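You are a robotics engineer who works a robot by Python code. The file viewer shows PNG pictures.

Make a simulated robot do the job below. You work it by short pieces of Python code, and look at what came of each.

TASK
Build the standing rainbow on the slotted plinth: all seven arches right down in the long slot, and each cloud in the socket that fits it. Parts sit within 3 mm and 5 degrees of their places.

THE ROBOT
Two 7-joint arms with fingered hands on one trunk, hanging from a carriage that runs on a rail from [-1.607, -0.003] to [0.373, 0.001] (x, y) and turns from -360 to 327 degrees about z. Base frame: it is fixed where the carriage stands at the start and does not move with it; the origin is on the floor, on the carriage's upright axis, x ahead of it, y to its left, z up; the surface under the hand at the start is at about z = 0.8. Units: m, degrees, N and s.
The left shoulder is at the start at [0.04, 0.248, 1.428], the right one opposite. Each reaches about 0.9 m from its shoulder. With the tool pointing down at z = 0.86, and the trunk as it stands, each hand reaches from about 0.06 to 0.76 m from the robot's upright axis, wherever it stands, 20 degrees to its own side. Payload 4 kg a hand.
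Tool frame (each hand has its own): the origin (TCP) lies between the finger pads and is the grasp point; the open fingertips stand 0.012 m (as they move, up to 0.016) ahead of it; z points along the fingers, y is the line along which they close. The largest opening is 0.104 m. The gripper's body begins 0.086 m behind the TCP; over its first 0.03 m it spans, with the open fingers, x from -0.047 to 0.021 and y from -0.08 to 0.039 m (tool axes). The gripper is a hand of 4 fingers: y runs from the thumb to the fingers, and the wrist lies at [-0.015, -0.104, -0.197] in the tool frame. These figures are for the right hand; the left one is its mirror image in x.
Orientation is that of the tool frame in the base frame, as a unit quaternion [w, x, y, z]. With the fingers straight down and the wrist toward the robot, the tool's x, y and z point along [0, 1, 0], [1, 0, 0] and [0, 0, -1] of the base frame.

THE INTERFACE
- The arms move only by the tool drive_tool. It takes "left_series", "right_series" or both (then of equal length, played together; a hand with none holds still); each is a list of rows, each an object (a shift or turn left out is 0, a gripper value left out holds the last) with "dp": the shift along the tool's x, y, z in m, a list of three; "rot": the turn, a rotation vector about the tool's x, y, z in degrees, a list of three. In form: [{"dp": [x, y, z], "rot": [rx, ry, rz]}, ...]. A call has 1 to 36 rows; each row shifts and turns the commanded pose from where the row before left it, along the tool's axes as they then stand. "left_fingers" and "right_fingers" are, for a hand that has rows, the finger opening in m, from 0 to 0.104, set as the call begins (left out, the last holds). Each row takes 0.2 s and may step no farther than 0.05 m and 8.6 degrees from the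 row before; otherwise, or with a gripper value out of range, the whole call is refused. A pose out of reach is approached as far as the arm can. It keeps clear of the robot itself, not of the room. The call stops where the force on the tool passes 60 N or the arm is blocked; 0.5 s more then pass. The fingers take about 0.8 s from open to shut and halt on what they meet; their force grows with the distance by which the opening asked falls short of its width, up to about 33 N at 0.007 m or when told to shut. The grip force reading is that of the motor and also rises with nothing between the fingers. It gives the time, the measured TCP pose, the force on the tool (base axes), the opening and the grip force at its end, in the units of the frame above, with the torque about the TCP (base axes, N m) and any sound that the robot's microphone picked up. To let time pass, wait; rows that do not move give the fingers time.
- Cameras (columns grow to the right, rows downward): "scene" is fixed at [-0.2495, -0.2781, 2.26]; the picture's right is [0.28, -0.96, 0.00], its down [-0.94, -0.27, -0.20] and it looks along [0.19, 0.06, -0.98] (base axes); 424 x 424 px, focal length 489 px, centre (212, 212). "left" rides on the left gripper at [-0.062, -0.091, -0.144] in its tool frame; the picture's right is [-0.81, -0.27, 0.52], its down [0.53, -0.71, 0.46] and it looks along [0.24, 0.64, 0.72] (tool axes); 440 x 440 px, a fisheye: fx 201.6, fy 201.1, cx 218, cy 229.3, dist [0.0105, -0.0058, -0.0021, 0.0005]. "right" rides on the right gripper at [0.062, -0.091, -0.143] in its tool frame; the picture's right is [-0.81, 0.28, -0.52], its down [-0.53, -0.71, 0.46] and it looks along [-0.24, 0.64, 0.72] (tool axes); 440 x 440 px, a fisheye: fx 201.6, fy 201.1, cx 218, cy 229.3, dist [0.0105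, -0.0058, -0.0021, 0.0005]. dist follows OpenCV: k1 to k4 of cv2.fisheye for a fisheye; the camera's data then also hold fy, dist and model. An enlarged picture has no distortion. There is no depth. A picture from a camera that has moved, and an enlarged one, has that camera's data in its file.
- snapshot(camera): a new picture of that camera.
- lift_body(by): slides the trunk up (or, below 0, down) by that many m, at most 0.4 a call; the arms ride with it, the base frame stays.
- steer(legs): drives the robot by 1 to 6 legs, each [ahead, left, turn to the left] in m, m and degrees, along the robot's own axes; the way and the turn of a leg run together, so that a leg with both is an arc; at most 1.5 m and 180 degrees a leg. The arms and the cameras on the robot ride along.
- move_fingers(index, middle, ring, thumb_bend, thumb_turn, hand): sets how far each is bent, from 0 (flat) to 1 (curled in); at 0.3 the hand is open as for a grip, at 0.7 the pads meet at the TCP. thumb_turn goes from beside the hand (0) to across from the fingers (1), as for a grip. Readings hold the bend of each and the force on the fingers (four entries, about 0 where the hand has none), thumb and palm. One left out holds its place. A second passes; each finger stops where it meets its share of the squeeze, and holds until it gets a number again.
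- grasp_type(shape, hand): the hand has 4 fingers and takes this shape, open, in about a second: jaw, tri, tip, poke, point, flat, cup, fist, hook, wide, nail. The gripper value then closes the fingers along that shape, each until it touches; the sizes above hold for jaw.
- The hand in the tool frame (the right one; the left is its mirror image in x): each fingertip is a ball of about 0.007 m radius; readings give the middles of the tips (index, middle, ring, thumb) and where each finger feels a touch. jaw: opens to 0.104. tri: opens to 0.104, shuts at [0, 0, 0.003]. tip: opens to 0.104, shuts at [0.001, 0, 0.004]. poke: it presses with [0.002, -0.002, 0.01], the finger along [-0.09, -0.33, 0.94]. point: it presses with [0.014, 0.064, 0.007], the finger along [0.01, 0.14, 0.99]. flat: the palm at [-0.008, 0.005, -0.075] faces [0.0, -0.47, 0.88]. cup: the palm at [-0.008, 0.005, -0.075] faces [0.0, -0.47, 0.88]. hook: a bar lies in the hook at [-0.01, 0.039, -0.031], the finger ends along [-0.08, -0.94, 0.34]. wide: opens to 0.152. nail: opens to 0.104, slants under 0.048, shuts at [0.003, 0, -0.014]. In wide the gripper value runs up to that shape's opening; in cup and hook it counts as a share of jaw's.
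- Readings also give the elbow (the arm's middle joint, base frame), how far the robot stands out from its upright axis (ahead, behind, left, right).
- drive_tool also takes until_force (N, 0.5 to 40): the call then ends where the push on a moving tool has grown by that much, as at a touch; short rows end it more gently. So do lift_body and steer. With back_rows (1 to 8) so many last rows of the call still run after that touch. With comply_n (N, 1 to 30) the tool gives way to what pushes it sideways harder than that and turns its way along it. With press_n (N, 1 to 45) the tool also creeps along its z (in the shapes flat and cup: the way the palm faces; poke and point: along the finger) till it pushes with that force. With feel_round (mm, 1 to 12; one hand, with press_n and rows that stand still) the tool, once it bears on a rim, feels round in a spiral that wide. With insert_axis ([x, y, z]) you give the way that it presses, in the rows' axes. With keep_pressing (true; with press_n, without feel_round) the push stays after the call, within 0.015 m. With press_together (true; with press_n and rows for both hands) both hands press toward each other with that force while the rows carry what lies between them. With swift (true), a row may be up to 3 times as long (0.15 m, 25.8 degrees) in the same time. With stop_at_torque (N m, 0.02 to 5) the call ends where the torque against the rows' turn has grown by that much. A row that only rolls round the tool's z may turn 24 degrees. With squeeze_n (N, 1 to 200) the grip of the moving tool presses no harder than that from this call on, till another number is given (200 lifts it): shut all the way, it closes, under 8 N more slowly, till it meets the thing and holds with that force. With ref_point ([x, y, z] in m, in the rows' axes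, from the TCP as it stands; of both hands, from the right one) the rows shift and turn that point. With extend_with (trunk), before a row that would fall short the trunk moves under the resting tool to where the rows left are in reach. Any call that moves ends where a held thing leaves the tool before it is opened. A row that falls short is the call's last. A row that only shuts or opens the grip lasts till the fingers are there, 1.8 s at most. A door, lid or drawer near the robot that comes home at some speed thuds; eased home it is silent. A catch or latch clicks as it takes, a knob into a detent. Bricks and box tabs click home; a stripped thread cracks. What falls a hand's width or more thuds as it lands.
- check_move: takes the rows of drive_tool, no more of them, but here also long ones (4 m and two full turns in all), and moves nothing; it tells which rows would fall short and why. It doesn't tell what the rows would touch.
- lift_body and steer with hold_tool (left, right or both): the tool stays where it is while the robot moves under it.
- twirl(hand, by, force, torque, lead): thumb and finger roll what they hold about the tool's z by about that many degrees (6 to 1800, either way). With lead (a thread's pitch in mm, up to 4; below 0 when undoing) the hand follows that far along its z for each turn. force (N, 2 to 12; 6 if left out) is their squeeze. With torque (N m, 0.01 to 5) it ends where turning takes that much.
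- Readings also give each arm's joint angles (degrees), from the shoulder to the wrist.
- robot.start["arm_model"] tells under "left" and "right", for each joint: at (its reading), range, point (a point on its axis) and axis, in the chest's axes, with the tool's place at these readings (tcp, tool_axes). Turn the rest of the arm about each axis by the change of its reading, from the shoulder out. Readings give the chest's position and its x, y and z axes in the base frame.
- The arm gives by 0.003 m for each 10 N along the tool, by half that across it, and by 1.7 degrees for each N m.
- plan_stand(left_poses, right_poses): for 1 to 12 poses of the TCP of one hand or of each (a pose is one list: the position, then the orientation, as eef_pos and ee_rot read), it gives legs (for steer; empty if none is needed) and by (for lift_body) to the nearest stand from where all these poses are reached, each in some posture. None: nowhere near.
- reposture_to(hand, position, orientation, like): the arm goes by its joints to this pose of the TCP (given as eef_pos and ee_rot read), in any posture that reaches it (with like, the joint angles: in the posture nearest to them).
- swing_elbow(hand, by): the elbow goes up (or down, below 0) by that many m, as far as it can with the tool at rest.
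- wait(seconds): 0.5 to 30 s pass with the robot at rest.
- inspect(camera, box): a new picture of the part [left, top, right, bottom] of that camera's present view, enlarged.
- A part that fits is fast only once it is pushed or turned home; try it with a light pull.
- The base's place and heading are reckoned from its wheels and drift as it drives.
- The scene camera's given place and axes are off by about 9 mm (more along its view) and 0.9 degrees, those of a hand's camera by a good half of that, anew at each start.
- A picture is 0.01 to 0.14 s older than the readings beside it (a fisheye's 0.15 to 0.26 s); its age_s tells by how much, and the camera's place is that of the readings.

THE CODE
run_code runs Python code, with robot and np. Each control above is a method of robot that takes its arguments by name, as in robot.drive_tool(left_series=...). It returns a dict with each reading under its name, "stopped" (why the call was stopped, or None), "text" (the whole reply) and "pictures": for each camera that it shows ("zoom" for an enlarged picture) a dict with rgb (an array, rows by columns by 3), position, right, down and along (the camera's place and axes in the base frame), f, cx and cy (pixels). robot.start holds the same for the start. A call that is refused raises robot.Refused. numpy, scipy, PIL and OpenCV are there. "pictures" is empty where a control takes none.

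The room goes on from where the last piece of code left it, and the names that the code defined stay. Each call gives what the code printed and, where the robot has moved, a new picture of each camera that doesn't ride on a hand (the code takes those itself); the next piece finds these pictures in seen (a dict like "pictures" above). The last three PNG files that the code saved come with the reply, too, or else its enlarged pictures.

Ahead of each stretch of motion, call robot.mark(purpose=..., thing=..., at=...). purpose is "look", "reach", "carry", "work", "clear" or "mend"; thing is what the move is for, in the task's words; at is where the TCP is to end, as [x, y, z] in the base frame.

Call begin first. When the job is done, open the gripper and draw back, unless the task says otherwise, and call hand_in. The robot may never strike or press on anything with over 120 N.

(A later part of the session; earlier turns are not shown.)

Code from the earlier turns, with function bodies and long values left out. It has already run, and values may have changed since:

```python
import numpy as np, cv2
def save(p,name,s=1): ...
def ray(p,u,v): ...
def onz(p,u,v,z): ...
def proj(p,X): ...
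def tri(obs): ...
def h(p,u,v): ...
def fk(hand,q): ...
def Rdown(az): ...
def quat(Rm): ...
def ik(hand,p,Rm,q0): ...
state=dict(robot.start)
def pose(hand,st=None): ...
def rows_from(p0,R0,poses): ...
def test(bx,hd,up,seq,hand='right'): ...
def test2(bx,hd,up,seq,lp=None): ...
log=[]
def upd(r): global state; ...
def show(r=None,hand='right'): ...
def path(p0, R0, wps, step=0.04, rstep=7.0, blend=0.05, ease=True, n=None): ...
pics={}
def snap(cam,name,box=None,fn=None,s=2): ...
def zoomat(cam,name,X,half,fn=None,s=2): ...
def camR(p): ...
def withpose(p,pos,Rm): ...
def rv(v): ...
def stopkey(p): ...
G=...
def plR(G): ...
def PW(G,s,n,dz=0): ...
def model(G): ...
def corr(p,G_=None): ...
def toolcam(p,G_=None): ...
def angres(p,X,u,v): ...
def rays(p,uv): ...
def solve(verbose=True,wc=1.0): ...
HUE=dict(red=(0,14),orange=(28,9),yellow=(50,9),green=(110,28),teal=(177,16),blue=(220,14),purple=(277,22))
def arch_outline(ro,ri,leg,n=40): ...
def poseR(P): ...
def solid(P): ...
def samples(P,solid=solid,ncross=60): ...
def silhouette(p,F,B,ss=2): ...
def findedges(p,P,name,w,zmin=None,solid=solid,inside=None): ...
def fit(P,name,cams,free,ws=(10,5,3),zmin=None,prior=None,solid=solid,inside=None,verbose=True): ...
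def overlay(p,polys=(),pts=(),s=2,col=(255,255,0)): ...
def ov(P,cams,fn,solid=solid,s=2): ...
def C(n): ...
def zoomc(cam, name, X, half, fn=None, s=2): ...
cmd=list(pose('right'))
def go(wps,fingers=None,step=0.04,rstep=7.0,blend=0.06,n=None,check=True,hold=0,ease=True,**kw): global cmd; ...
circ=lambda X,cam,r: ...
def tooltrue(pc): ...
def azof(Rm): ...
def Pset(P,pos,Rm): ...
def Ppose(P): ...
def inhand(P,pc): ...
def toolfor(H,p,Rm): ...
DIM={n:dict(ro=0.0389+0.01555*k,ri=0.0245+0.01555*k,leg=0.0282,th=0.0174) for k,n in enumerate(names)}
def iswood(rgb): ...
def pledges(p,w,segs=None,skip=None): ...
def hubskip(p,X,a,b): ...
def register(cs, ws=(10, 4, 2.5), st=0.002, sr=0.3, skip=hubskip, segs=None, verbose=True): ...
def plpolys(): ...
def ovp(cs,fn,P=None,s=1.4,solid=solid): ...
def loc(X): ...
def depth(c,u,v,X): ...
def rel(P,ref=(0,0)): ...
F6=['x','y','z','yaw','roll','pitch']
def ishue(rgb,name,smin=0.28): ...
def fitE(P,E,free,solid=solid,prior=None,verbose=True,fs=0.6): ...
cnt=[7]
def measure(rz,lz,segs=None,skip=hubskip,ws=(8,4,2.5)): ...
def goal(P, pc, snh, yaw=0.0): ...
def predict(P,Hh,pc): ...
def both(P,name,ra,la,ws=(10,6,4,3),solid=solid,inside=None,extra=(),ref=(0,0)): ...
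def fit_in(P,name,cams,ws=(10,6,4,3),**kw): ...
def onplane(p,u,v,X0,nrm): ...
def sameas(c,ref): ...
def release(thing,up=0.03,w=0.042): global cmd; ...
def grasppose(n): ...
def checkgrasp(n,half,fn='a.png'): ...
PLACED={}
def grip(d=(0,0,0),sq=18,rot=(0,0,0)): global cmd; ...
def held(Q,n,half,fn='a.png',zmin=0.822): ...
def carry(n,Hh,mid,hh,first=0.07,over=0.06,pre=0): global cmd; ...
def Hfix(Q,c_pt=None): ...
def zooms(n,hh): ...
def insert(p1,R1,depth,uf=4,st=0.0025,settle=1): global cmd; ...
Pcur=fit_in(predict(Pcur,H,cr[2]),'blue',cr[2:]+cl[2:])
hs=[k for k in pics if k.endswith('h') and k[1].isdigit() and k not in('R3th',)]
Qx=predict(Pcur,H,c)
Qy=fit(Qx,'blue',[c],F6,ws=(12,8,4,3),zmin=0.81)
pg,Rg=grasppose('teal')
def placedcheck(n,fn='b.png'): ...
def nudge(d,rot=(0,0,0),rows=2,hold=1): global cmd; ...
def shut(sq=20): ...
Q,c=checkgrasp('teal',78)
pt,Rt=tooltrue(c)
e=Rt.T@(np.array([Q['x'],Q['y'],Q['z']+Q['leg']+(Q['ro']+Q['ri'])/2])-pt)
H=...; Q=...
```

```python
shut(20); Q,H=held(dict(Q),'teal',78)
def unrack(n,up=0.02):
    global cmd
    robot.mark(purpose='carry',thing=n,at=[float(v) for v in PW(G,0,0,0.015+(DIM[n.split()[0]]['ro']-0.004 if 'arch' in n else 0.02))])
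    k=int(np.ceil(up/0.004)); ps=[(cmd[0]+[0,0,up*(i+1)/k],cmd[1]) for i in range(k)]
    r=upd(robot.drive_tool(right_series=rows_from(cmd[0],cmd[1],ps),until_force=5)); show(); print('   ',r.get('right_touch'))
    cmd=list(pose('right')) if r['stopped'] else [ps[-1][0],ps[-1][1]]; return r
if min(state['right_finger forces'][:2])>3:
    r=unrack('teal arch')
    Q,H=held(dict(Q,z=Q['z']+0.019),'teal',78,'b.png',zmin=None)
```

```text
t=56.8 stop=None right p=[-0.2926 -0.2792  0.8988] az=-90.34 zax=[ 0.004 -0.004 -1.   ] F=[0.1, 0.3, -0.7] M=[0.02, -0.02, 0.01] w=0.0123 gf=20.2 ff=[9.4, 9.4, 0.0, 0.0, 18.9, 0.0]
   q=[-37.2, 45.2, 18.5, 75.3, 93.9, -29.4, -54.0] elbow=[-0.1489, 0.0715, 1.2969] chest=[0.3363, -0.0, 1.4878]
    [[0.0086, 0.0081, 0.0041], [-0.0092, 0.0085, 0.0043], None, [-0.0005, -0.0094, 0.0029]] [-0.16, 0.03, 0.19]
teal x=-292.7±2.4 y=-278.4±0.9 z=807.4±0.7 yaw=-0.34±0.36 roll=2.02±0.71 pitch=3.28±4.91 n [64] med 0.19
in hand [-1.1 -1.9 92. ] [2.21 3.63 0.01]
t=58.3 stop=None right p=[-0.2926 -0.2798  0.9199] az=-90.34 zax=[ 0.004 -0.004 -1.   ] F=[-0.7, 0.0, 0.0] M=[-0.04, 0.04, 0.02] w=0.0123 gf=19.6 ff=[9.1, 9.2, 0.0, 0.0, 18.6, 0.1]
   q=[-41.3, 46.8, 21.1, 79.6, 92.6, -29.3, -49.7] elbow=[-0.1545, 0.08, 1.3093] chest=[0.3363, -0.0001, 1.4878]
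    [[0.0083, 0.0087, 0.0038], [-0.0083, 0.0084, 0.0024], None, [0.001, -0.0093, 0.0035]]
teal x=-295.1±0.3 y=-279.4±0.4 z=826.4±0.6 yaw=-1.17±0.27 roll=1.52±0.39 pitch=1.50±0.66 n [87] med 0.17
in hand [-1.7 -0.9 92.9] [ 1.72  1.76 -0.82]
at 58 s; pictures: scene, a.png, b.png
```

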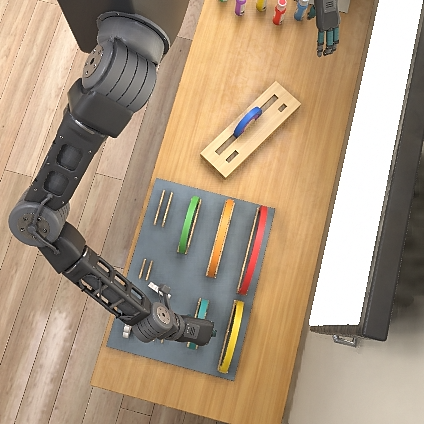

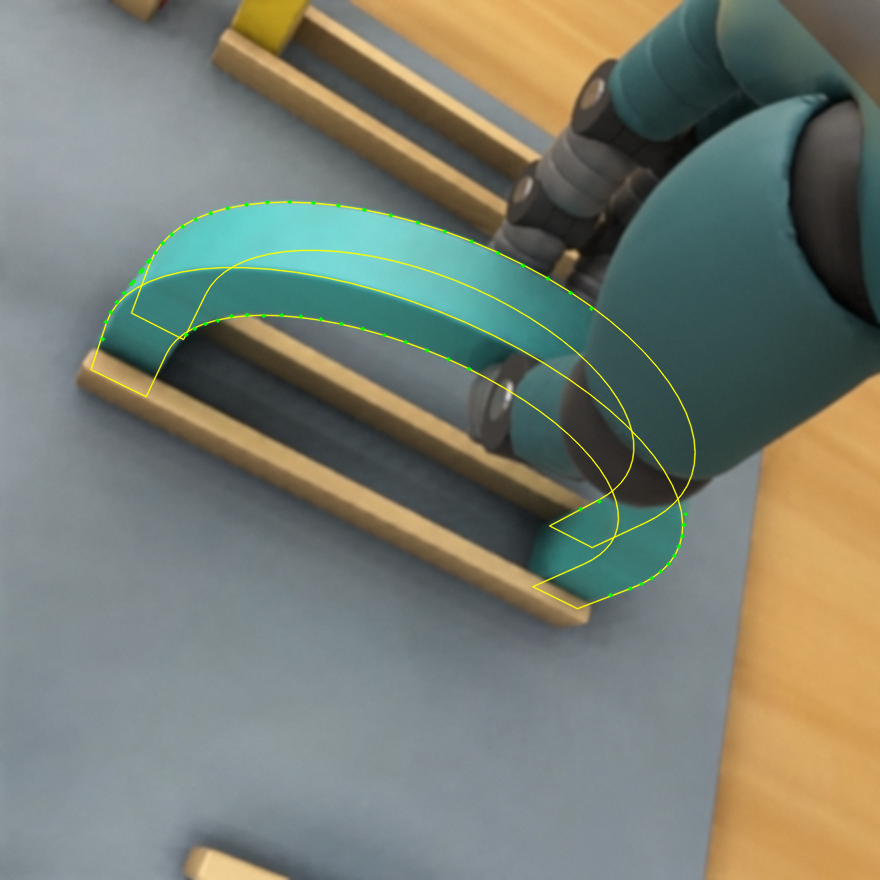

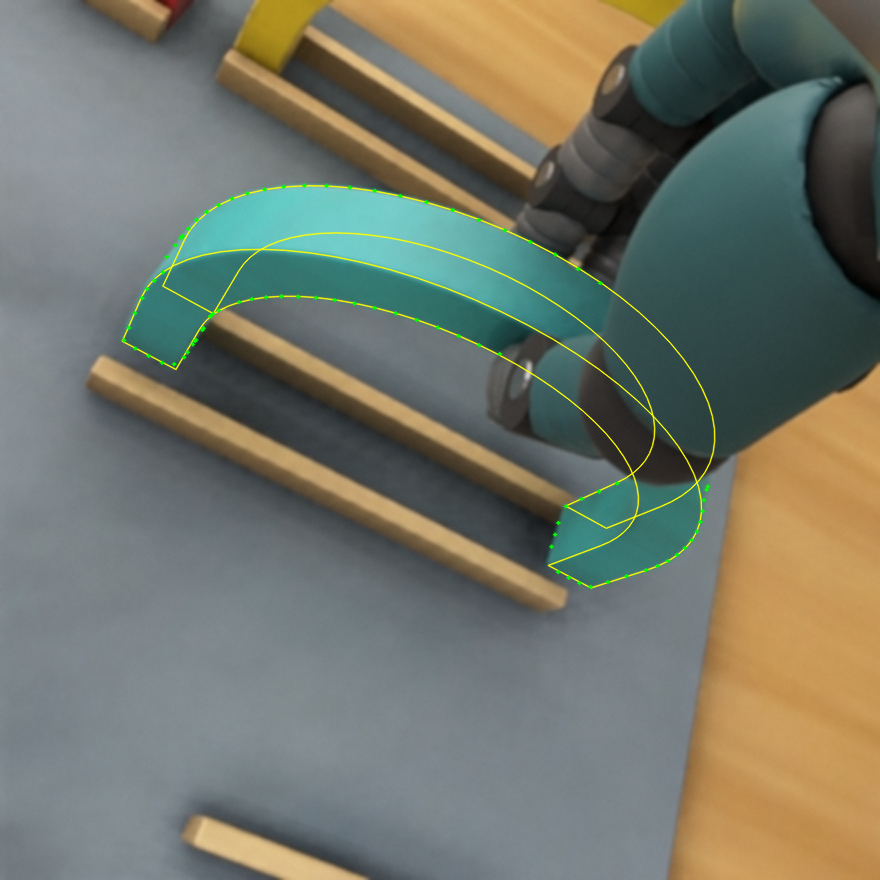

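```python
BIASP=np.array([-0.0015,-0.0003,0.001])
def carry(n,Hh,mid,hh,over=0.06,blend=0.04):
    ph,Rh=toolfor(Hh,PW(G,0,0,hh),plR(G)); ph=ph-BIASP
    return go(mid+[(ph+[0,0,over],Rh),(ph,Rh)],step=0.04,blend=blend,hold=2)
r=carry('teal',H,[((-0.285,-0.285,1.03),Rdown(-90)),((-0.17,-0.31,1.075),Rdown(-92)),((0.12,-0.32,1.075),Rdown(-102))],0.042)
if r:
    cr,cl=measure(*zooms('teal',0.042))
    Pcur=both(predict(Q,H,cr[2]),'teal',cr[2:],cl[2:],ws=(12,8,4,3)); print(inhand(Pcur,cr[2])[0])
    Pk=fit(Pcur,'teal',cr[2:]+cl[2:],F6+['ro','ri','leg','th'],ws=(3,3)); rel(Pk)
    ovp([cr[2],cl[2]],'a.png',Pcur,2)
```

```text
t=63.5 stop=None right p=[ 0.3302 -0.2631  0.965 ] az=-119.46 zax=[ 0.0179 -0.0419 -0.999 ] F=[-0.7, -1.1, -1.4] M=[-0.05, 0.02, -0.02] w=0.0123 gf=19.7 ff=[9.0, 9.3, 0.0, 0.0, 18.6, 0.0]
   q=[-20.7, 4.9, -52.9, 108.4, -51.5, -84.0, 82.8] elbow=[0.0843, 0.0589, 1.1744] chest=[0.3362, -0.0, 1.4882]
   rows 25 read-cmd mm [ 1.1  1.9 -0.6] tips [[0.0081, 0.0126, 0.0034], [-0.0093, 0.0126, 0.0038], [-0.0251, -0.0046, -0.0659], [-0.0001, -0.0133, 0.0033]]
    ['right_touch: [[0.0081, 0.0086, 0.0039], [-0.0087, 0.0077, 0.0032], -, [-0.0003, -0.01, 0.0032]]']
reg right [-0.5 -0.6  0.1] [-0.16 -0.05 -0.08] n 860 med 0.1
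reg left [-1.2 -1.6  1.1] [-0.05 -0.05  0.01] n 705 med 0.09
R  s,n,h=[ 1.29  2.27 40.03] yaw,roll,pitch=[ 0.51  0.03 -0.8 ] feet -:[ 1.3   1.72 39.14] +:[ 1.28  2.83 40.91]
L  s,n,h=[ 1.3   2.37 40.22] yaw,roll,pitch=[ 0.52  0.03 -0.52] feet -:[ 1.31  1.81 39.65] +:[ 1.3   2.94 40.78]
 n [70, 29, 10, 80, 48] med 0.16 p90 0.7
teal x=330.0±0.2 y=-266.1±0.2 z=871.6±0.3 yaw=-29.42±0.11 roll=0.09±0.17 pitch=-0.71±0.33 n [64, 30, 10, 79, 49] med 0.15
J  s,n,h=[ 1.27  2.34 39.97] yaw,roll,pitch=[ 0.52  0.09 -0.71] feet -:[ 1.28  1.77 39.2 ] +:[ 1.26  2.9  40.75]
[-0.0016 -0.0015  0.0928]
teal x=329.9±0.2 y=-266.1±0.2 z=871.5±0.4 yaw=-29.41±0.14 roll=0.06±0.24 pitch=-0.71±0.38 ro=70.0±0.2 ri=55.7±0.3 leg=27.7±0.7 th=17.1±0.2 n [66, 31, 10, 78, 49] med 0.16
  s,n,h=[ 1.25  2.31 39.85] yaw,roll,pitch=[ 0.52  0.06 -0.71] feet -:[ 1.25  1.74 39.07] +:[ 1.24  2.88 40.63]
at 64 s; pictures: scene, a.png
```

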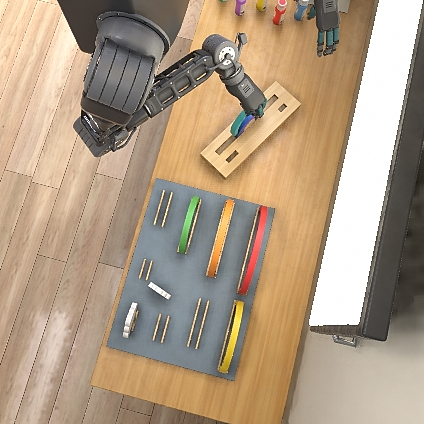

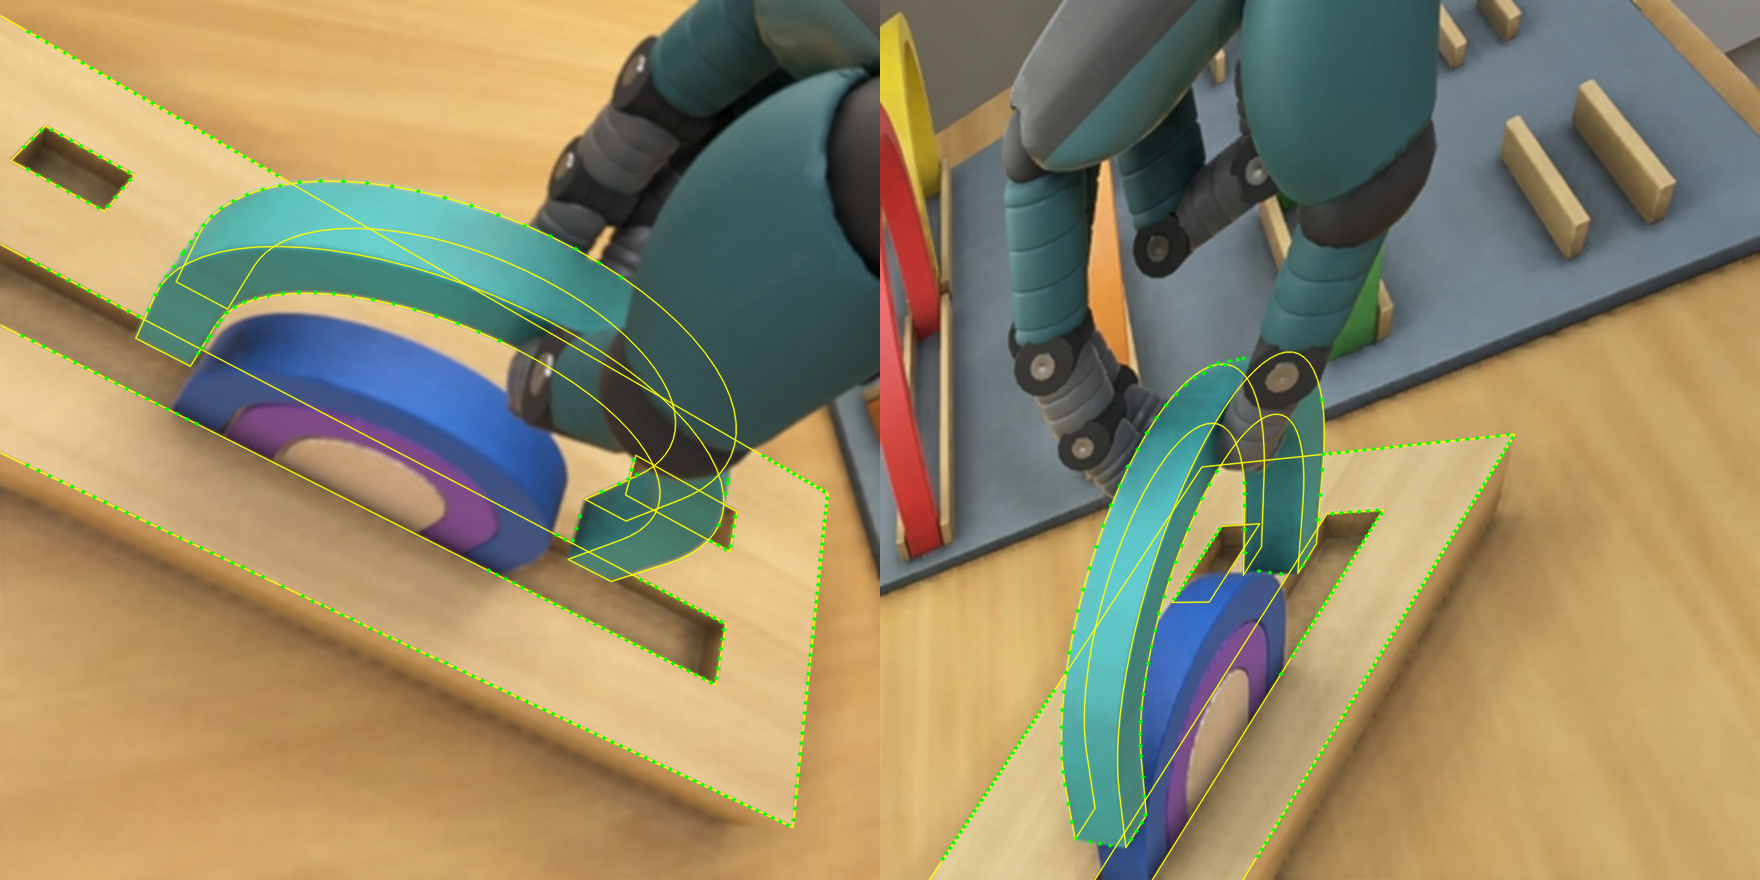

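```python
def lower(n,s0=0.0,hh=0.004,mid=0.026):
    global Pcur,cr,cl,H
    H=inhand(Pcur,cr[2]); p1,R1=goal(Pcur,cr[2],(s0,0,hh))
    go([(p1+[0,0,mid],R1),(p1,R1)],step=0.012,rstep=2.5,blend=0.006,hold=2)
    remeasure(n,hh)
def remeasure(n,hh):
    global Pcur,cr,cl,H
    cr,cl=measure(*zooms(n,hh))
    Pcur=both(predict(Pcur,H,cr[2]),n,cr[2:],cl[2:],ws=(8,5,3)); H=inhand(Pcur,cr[2]); print(H[0])
    ovp([cr[2],cl[2]],'a.png',Pcur,2)
lower('teal',0.0004)
```

```text
t=65.3 stop=None right p=[ 0.3295 -0.2653  0.929 ] az=-119.93 zax=[ 0.0067 -0.037  -0.9993] F=[-0.1, -0.7, -0.7] M=[0.0, 0.01, 0.01] w=0.0123 gf=19.9 ff=[9.1, 9.4, 0.0, 0.0, 18.6, 0.0]
   q=[-19.5, 3.9, -51.8, 101.5, -51.4, -80.6, 86.4] elbow=[0.0916, 0.0521, 1.1766] chest=[0.3363, -0.0001, 1.4882]
   rows 8 read-cmd mm [ 1.2  1.7 -0.6] tips [[0.0081, 0.0126, 0.0034], [-0.0093, 0.0126, 0.0038], [-0.0251, -0.0046, -0.0659], [-0.0001, -0.0133, 0.0033]]
    ['right_touch: [[0.008, 0.0076, 0.0048], [-0.0093, 0.008, 0.0023], -, [-0.0004, -0.01, 0.0031]]']
reg right [-0.2 -1.  -0.6] [-0.1  -0.05  0.01] n 811 med 0.1
reg left [-1.1 -1.5  0.8] [-0.06 -0.    0.  ] n 795 med 0.09
R  s,n,h=[1.51 1.78 3.92] yaw,roll,pitch=[-0.32  0.92 -1.14] feet -:[1.53 2.16 2.66] +:[1.5  1.41 5.17]
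L  s,n,h=[0.95 0.03 3.33] yaw,roll,pitch=[-0.05  0.03 -0.01] feet -:[0.95 0.09 3.32] +:[ 0.95 -0.02  3.35]
 n [53, 30, 4, 67, 44] med 0.12 p90 0.55
teal x=329.0±0.4 y=-268.1±0.5 z=834.6±0.3 yaw=-29.89±0.38 roll=0.24±0.32 pitch=-1.02±0.51 n [52, 31, 3, 68, 43] med 0.12
J  s,n,h=[1.46 0.12 2.93] yaw,roll,pitch=[ 0.05  0.24 -1.02] feet -:[1.47 0.07 1.81] +:[1.45 0.17 4.05]
[-0.001  -0.0016  0.0932]
at 65 s; pictures: scene, a.png
```

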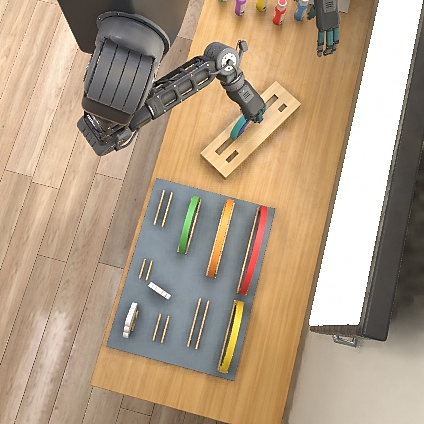

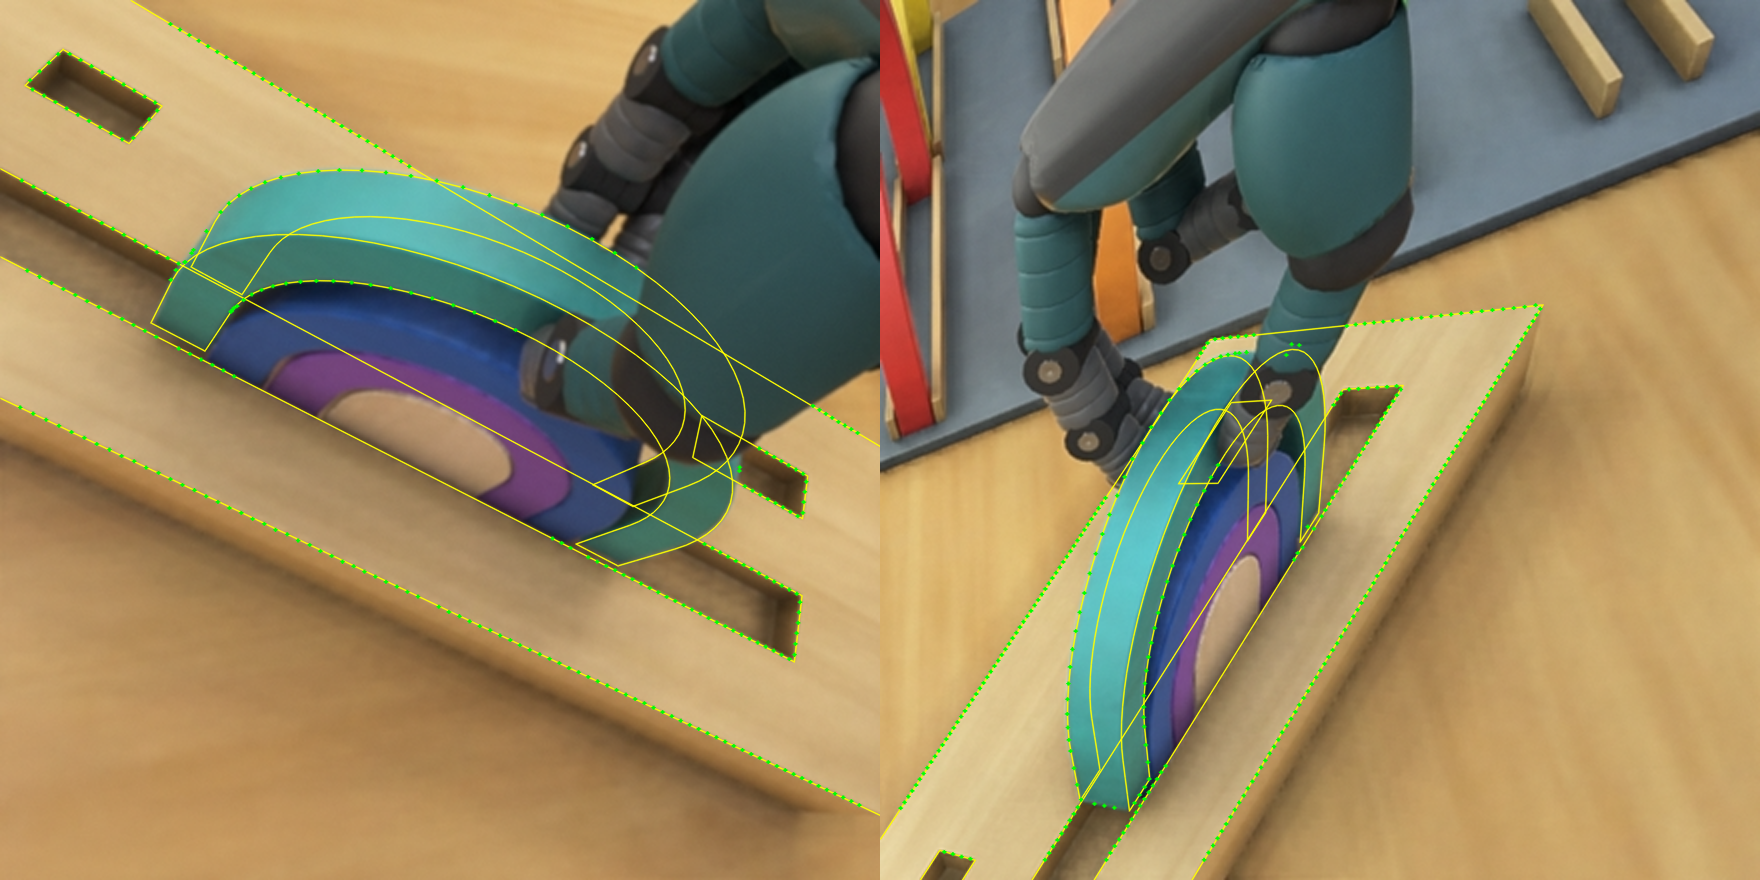

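```python
HUE['teal']=(165,30); HUE['green']=(105,35)
SMIN=dict(purple=0.28,blue=0.4,teal=0.22,green=0.28,yellow=0.62,orange=0.62,red=0.4)
def ishue(rgb,name):
    hsv=cv2.cvtColor(np.float32(rgb).reshape(-1,1,3)/255,cv2.COLOR_RGB2HSV).reshape(-1,3); h0,w=HUE[name]
    return (np.abs((hsv[:,0]-h0+180)%360-180)<w)&(hsv[:,1]>SMIN[name])
Pcur=both(Pcur,'teal',cr[2:],cl[2:],ws=(6,4,3)); H=inhand(Pcur,cr[2]); print(H[0]); ovp([cr[3],cr[4]],'a.png',Pcur,2)
```

```text
R  s,n,h=[1.52 0.07 3.65] yaw,roll,pitch=[ 0.36  0.02 -1.08] feet -:[ 1.53 -0.32  2.46] +:[1.51 0.47 4.83]
L  s,n,h=[ 1.14 -0.01  3.41] yaw,roll,pitch=[ 0.04  0.01 -0.16] feet -:[ 1.14 -0.06  3.23] +:[1.14 0.04 3.59]
 n [81, 45, 20, 77, 51] med 0.19 p90 0.76
teal x=328.7±0.2 y=-268.2±0.1 z=834.8±0.3 yaw=-29.79±0.10 roll=0.03±0.13 pitch=-0.56±0.41 n [81, 48, 20, 76, 51] med 0.18
J  s,n,h=[ 1.25 -0.09  3.19] yaw,roll,pitch=[ 0.14  0.03 -0.56] feet -:[ 1.26 -0.25  2.57] +:[1.25 0.06 3.81]
[-0.0012 -0.0014  0.0929]
at 65 s; pictures: a.png
```

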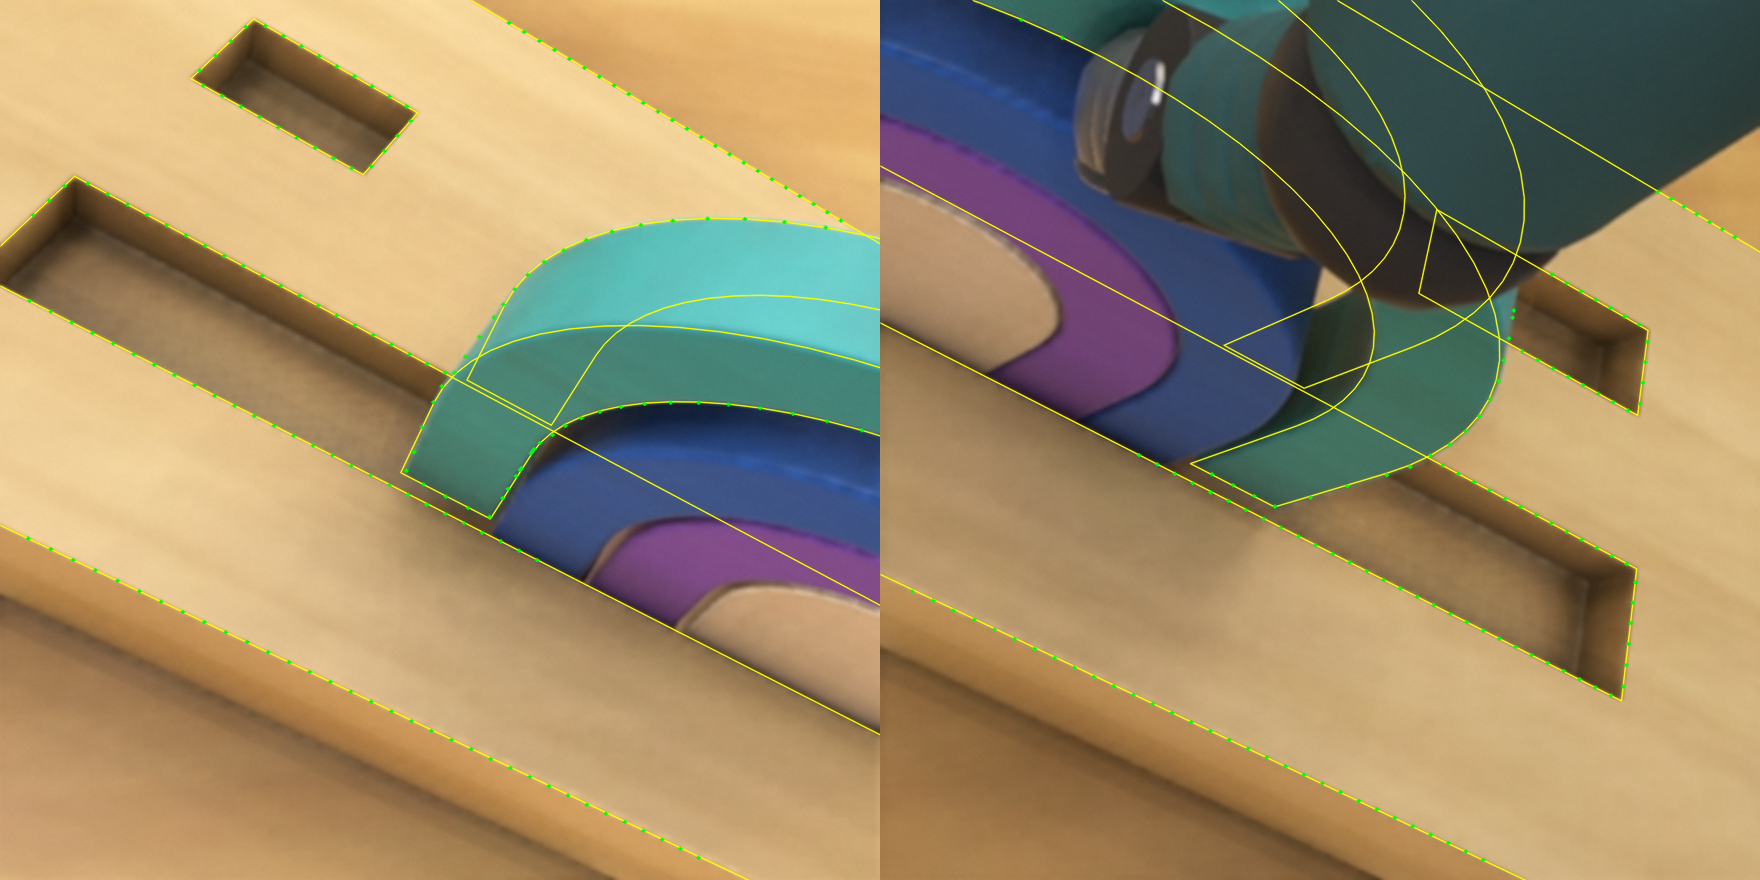

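```python
def seat(n,s0=0.0,settle=0):
    global Pcur,cr,cl
    l=loc(Ppose(Pcur)[0]); hh=min(l[2],0.003)
    p1,R1=goal(Pcur,cr[2],(s0,0,hh))
    r=insert(p1,R1,hh+0.012+0.003,settle=settle)
    cr,cl=measure(*zooms(n,-0.012))
    Pp=predict(Pcur,H,cr[2]); print('by hand',end=''); rel(Pp)
    Pcur=fit_in(Pp,n,cr[2:]+cl[2:],ws=(6,4,3),prior=dict(pitch=0.005)); PLACED[n]=Pcur
    ovp([cr[2],cl[2]],'a.png',Pcur,2); return r
r=seat('teal',0.0002)
```

```text
t=67.9 stop=stopped in row 9 (right hand): the force on the tool changed by as much as was asked; the commanded pose now lies on the row's line, as far along as the tool got right p=[ 0.3307 -0.2657  0.9123] az=-120.03 zax=[-0.004  -0.0382 -0.9993] F=[-0.2, 0.6, 0.8] M=[0.02, 0.0, -0.03] w=0.0121 gf=20.0 ff=[9.3, 9.7, 0.1, 0.0, 19.4, 0.0]
   q=[-19.0, 3.4, -51.6, 98.2, -52.0, -79.1, 88.1] elbow=[0.091, 0.0498, 1.1718] chest=[0.3363, -0.0, 1.4881]
   went down 16.7 rows 9 [[0.0078, 0.0083, 0.0032], [-0.0098, 0.0072, 0.0032], None, [-0.0001, -0.0102, 0.0033]] []
reg right [-1.1  0.7  0. ] [ 0.04 -0.08  0.09] n 803 med 0.1
reg left [-1.1 -1.7  0.7] [-0.05 -0.02  0.  ] n 825 med 0.13
by hand  s,n,h=[  1.64  -0.75 -11.52] yaw,roll,pitch=[ 0.09 -0.32 -0.22] feet -:[  1.64  -0.85 -11.77] +:[  1.63  -0.66 -11.28]
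teal x=329.1±0.3 y=-268.6±0.2 z=820.2±0.3 yaw=-29.86±0.11 roll=0.05±0.25 pitch=-0.23±0.22 n [63, 36, 13, 61, 38] med 0.19
  s,n,h=[  1.78  -0.22 -11.42] yaw,roll,pitch=[ 0.08  0.05 -0.23] feet -:[  1.78  -0.31 -11.67] +:[  1.78  -0.14 -11.17]
at 68 s; pictures: scene, a.png
```

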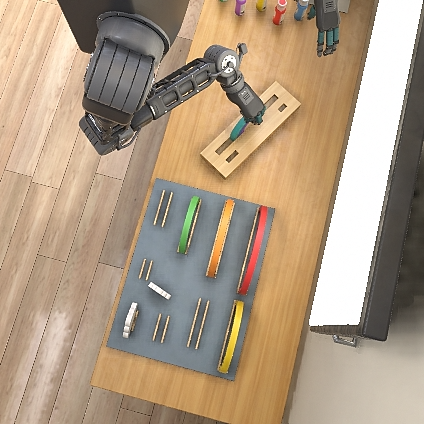

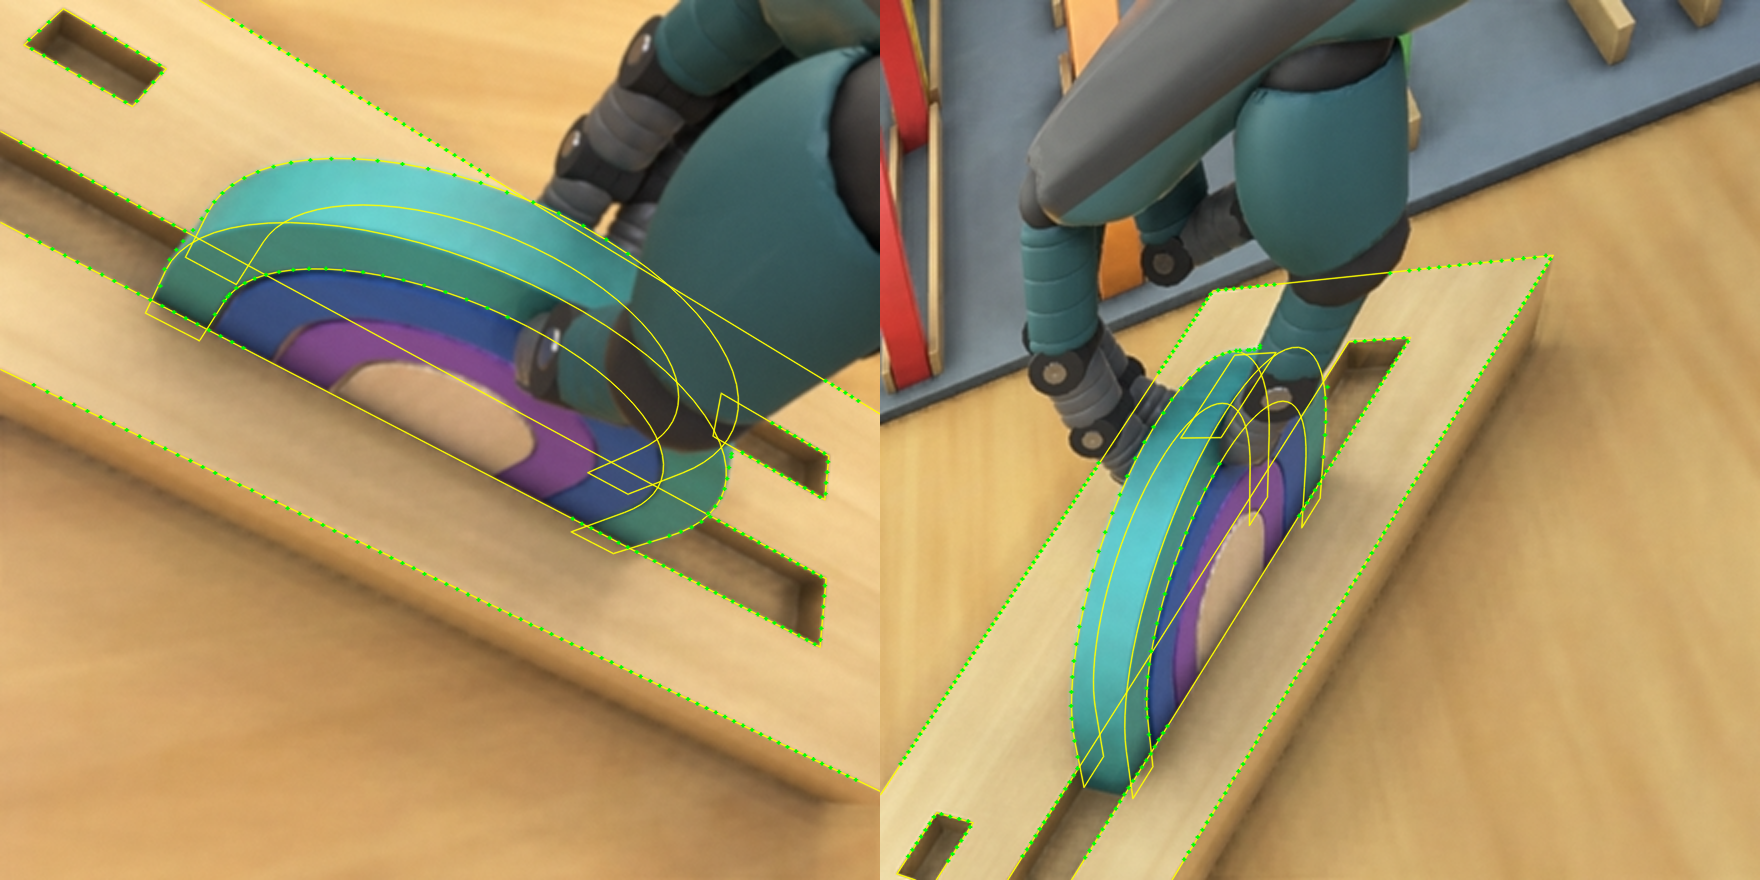

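```python
def slide(n,ds):
    global Pcur,cr,cl
    d=cmd[1].T@(plR(G)@np.array([ds,0,0.0])); nudge(d,rows=2,hold=2)
    cr,cl=measure(*zooms(n,-0.012))
    Pp=predict(Pcur,H,cr[2]); print('by hand',end=''); rel(Pp)
    Pcur=fit_in(Pp,n,cr[2:]+cl[2:],ws=(6,4,3),prior=dict(pitch=0.005)); PLACED[n]=Pcur
    ovp([cr[2],cl[2]],'a.png',Pcur,2)
slide('teal',-0.002)
```

```text
t=68.7 stop=None right p=[ 0.3282 -0.2648  0.9127] az=-120.03 zax=[-0.004  -0.0382 -0.9993] F=[-0.2, 0.1, 0.3] M=[-0.04, -0.02, -0.01] w=0.0121 gf=19.6 ff=[9.3, 9.6, 0.0, 0.1, 19.1, 0.1]
   q=[-19.2, 3.7, -51.6, 98.6, -52.0, -79.1, 88.1] elbow=[0.0896, 0.0497, 1.1737] chest=[0.3363, -0.0001, 1.4881]
reg right [-0.5 -0.3  0.9] [-0.04 -0.07  0.04] n 802 med 0.12
reg left [-1.2 -1.6  1. ] [-0.07 -0.01 -0.  ] n 816 med 0.13
by hand  s,n,h=[ -0.47  -0.35 -11.45] yaw,roll,pitch=[ 0.1  -0.3  -0.22] feet -:[ -0.47  -0.47 -11.69] +:[ -0.47  -0.23 -11.21]
teal x=327.3±0.3 y=-267.6±0.2 z=820.2±0.3 yaw=-29.88±0.11 roll=-0.27±0.25 pitch=-0.22±0.21 n [65, 36, 14, 62, 38] med 0.21
  s,n,h=[ -0.32  -0.28 -11.39] yaw,roll,pitch=[ 0.06 -0.27 -0.22] feet -:[ -0.32  -0.35 -11.62] +:[ -0.32  -0.22 -11.15]
at 69 s; pictures: scene, a.png
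```

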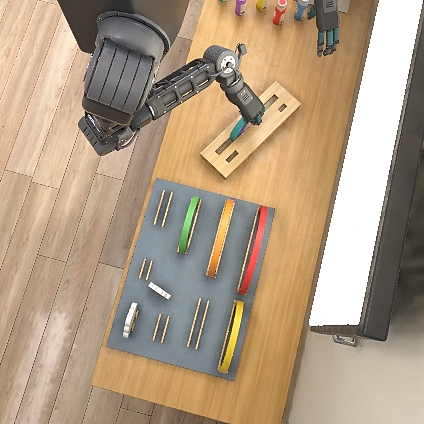

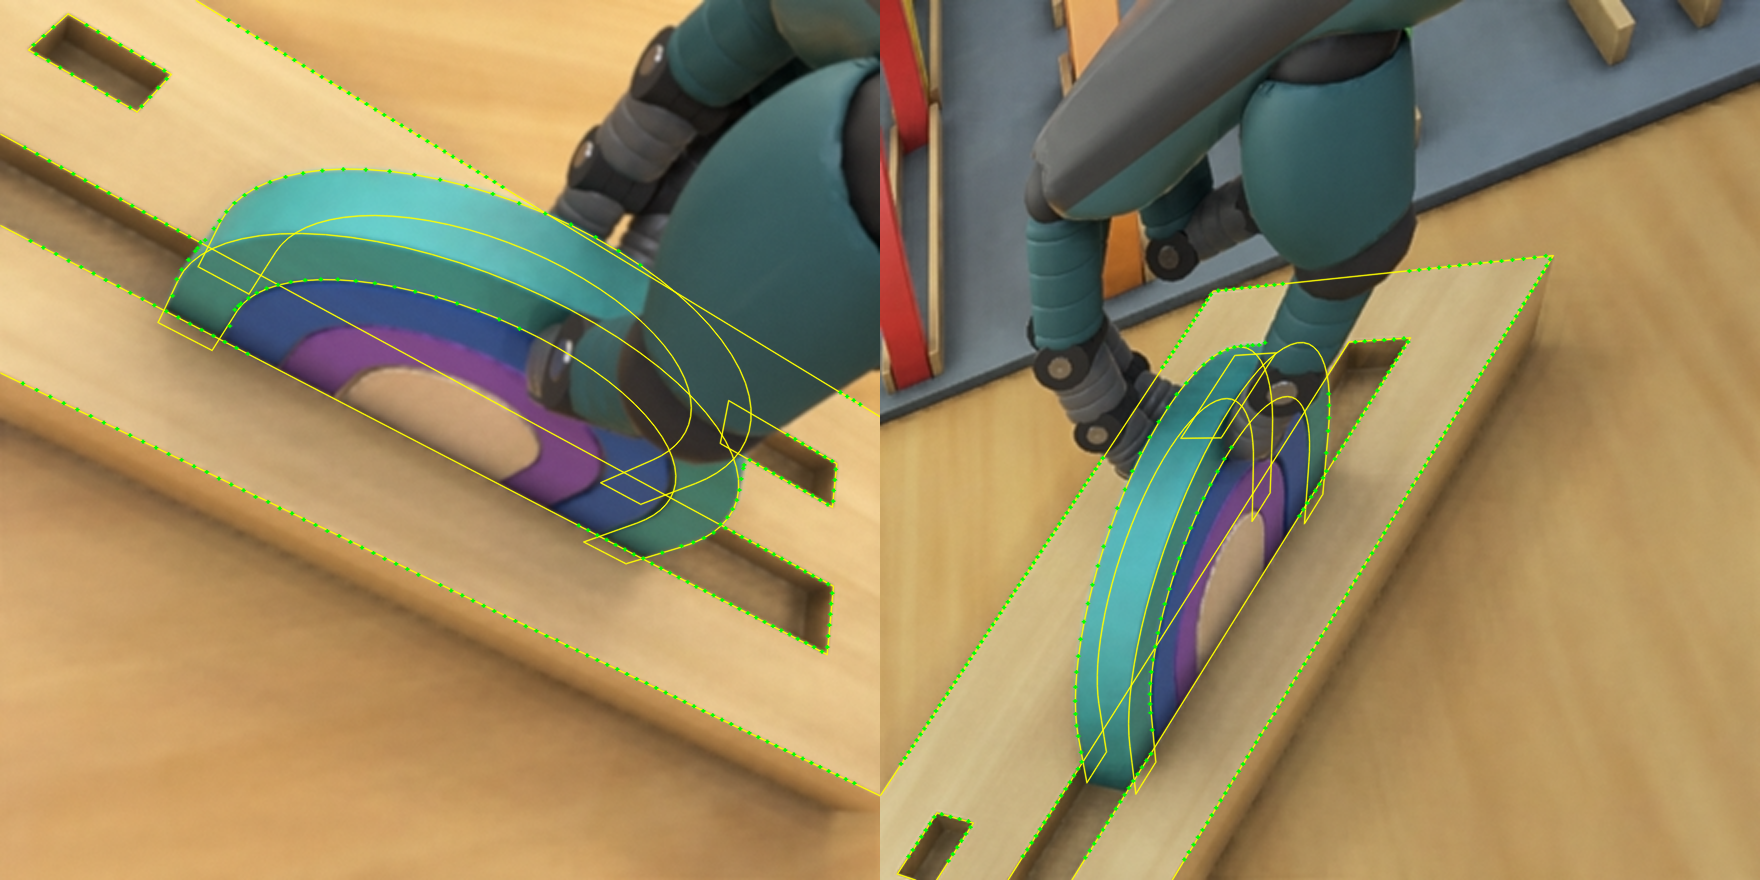

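```python
BIAS=np.array([-0.001,0.001,0.0005])
release('teal arch')
pg,Rg=grasppose('green')
robot.mark(purpose='reach',thing='green arch',at=[float(v) for v in pg])
go([(cmd[0]+[-0.03,0.005,0.04],Rdown(-118)),(pg+[0.01,0,0.075],Rg),(pg,Rg)],hold=2)
Q,c=checkgrasp('green',88)
placedcheck('teal')
```

```text
t=70.9 stop=None right p=[ 0.3275 -0.2649  0.944 ] az=-119.81 zax=[-0.0019 -0.0305 -0.9995] F=[-0.2, -0.4, 0.0] M=[0.02, 0.04, -0.04] w=0.0419 gf=0.0 ff=[0.1, 0.1, 0.1, 0.0, 0.2, 0.0]
   q=[-20.4, 3.7, -51.7, 104.1, -51.9, -82.3, 84.0] elbow=[0.0936, 0.055, 1.1781] chest=[0.3363, -0.0001, 1.4881]
[]
t=74.2 stop=None right p=[-0.0231 -0.1792  0.9158] az=-89.89 zax=[-0.002  0.004 -1.   ] F=[0.1, 0.5, 0.4] M=[0.01, 0.03, 0.02] w=0.0419 gf=0.0 ff=[0.0, 0.0, 0.1, 0.0, 0.1, 0.0]
   q=[-43.9, 76.2, -36.0, 119.0, -44.2, -40.5, 113.9] elbow=[-0.2285, 0.0074, 1.4006] chest=[0.3363, -0.0, 1.4891]
   rows 16 read-cmd mm [-0.2 -0.8  0.8] tips [[0.0078, 0.0283, 0.0038], [-0.0092, 0.028, 0.0043], [-0.0249, -0.0071, -0.0547], [-0.0003, -0.0288, 0.0033]]
green x=-23.4±0.3 y=-177.8±0.4 z=805.7±0.8 yaw=0.09±0.30 n [63] med 0.14
crown in tool mm [ 0.4 -1.2  3.5] tool az -89.99 true-cmd [-1.  -0.7  0.2]
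reg left [-1.1 -1.6  1. ] [-0.04 -0.03  0.01] n 892 med 0.12
teal x=326.6±0.7 y=-267.5±0.3 yaw=-29.85±0.17 roll=-0.04±0.33 n [77, 38] med 0.15
  s,n,h=[ -0.93  -0.55 -11.8 ] yaw,roll,pitch=[ 0.09 -0.04  0.  ] feet -:[ -0.93  -0.65 -11.8 ] +:[ -0.93  -0.45 -11.8 ]
at 74 s; pictures: scene, a.png, b.png
```

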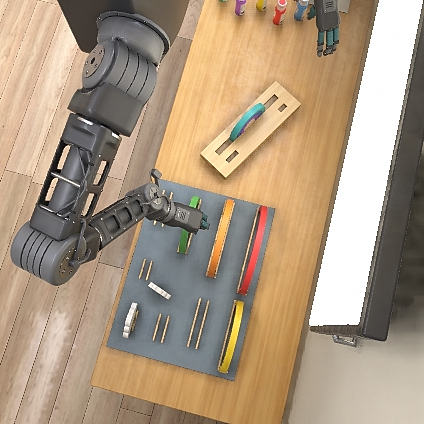

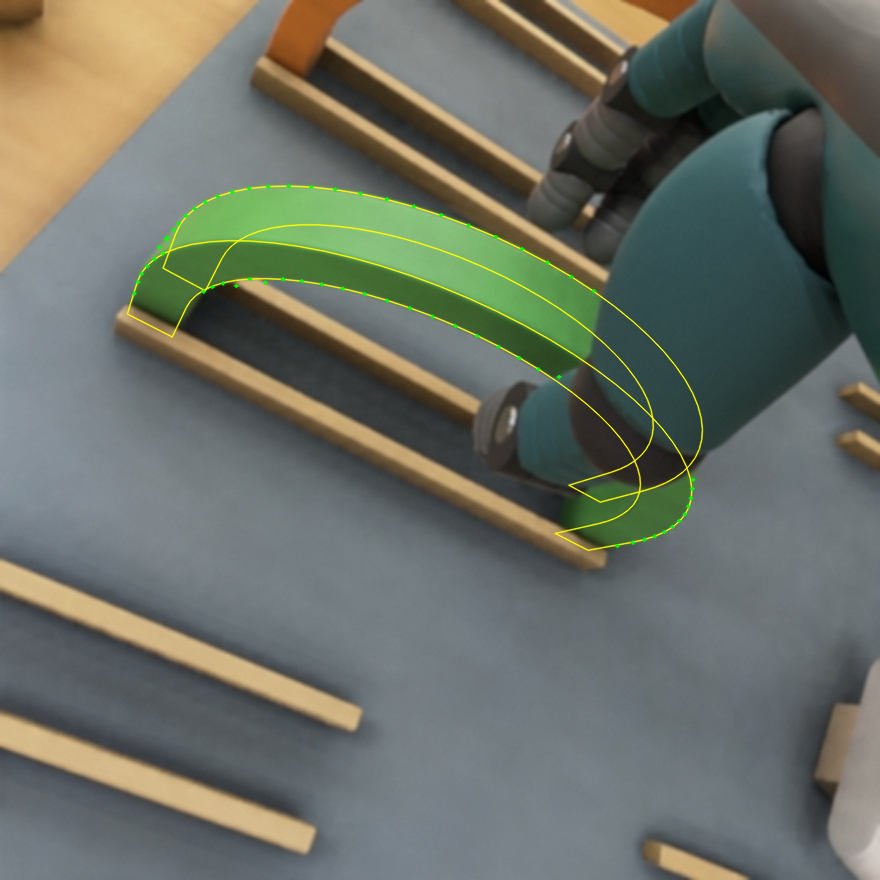

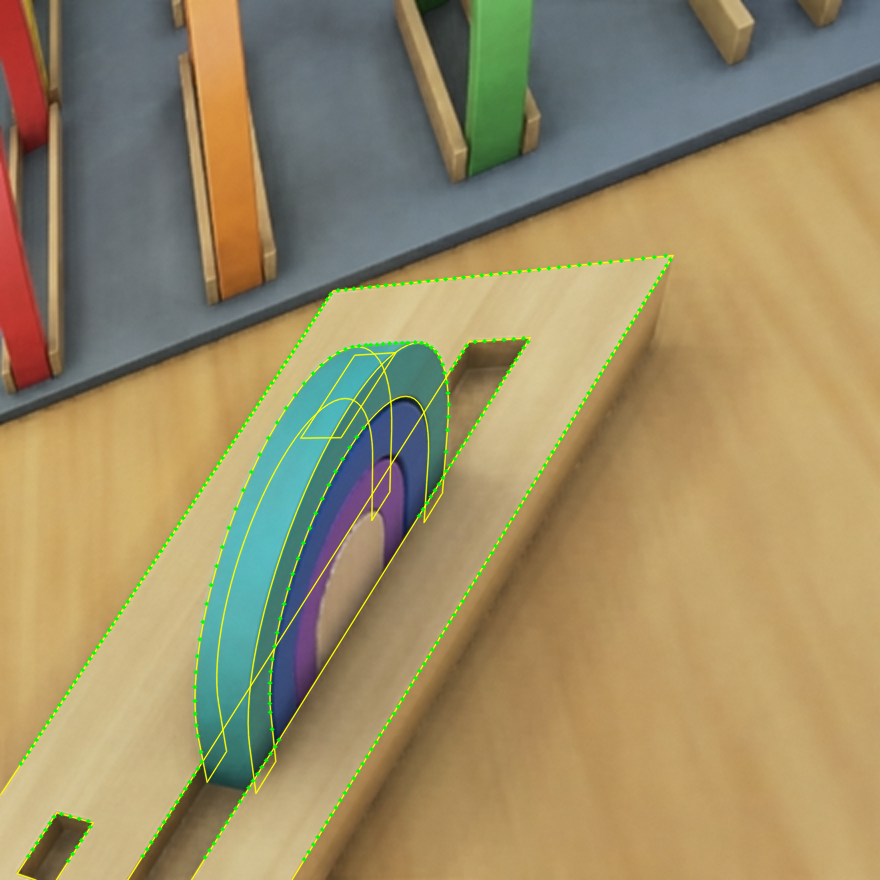

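```python
zoomc('right','Rcl1a',(-0.231,-0.145,0.835),40); zoomc('right','Rcl2a',(-0.333,-0.087,0.835),36)
nudge((0.0004,-0.0022,0.0012),rows=1,hold=1)
shut(20)
if min(state['right_finger forces'][:2])>3:
    r=unrack('green arch')
    Q,H=held(dict(Q,z=Q['z']+0.02),'green',88,'a.png',zmin=None)
save(np.hstack([overlay(C('Rcl1a')),overlay(C('Rcl2a'))]),'b.png')
```

```text
t=74.7 stop=None right p=[-0.0224 -0.1769  0.915 ] az=-89.89 zax=[-0.002  0.002 -1.   ] F=[-1.0, 0.0, 0.6] M=[0.02, -0.01, -0.01] w=0.0419 gf=0.0 ff=[0.1, 0.0, 0.1, 0.0, 0.1, 0.1]
   q=[-44.1, 75.9, -36.1, 118.9, -44.7, -40.6, 114.0] elbow=[-0.2226, 0.0104, 1.4001] chest=[0.3364, -0.0, 1.489]
t=76.4 stop=None right p=[-0.0226 -0.1772  0.9151] az=-90.00 zax=[-0.002  0.002 -1.   ] F=[-0.1, 0.0, -0.9] M=[-0.02, -0.03, -0.06] w=0.0097 gf=19.5 ff=[9.7, 5.3, 0.1, 0.1, 14.7, 0.0]
   q=[-44.1, 75.9, -36.1, 118.9, -44.7, -40.6, 114.1] elbow=[-0.2226, 0.0104, 1.4001] chest=[0.3363, -0.0001, 1.489]
    [[0.0098, 0.0062, 0.005], [-0.0089, 0.0058, 0.0036], None, [-0.0007, -0.0117, 0.003]] [-0.13, -0.24, 0.37]
t=77.9 stop=None right p=[-0.0223 -0.1755  0.9349] az=-89.89 zax=[-0.002  0.002 -1.   ] F=[0.8, -0.2, -0.7] M=[0.03, 0.0, 0.01] w=0.0079 gf=20.2 ff=[12.3, 7.9, 0.1, 0.0, 20.5, 0.0]
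   q=[-46.3, 80.7, -35.4, 122.8, -44.2, -43.3, 116.5] elbow=[-0.2301, -0.0082, 1.4194] chest=[0.3364, -0.0, 1.489]
    [[0.0085, 0.0057, 0.0049], [-0.0103, 0.0075, 0.0047], None, [-0.001, -0.0115, 0.0032]]
green x=-28.5±0.3 y=-176.1±0.6 z=826.7±0.6 yaw=0.46±0.25 roll=-0.59±0.39 pitch=2.92±0.65 n [89] med 0.2
in hand [ -5.5   0.8 108.3] [-0.87  2.86  0.46]
at 78 s; pictures: scene, a.png, b.png
```

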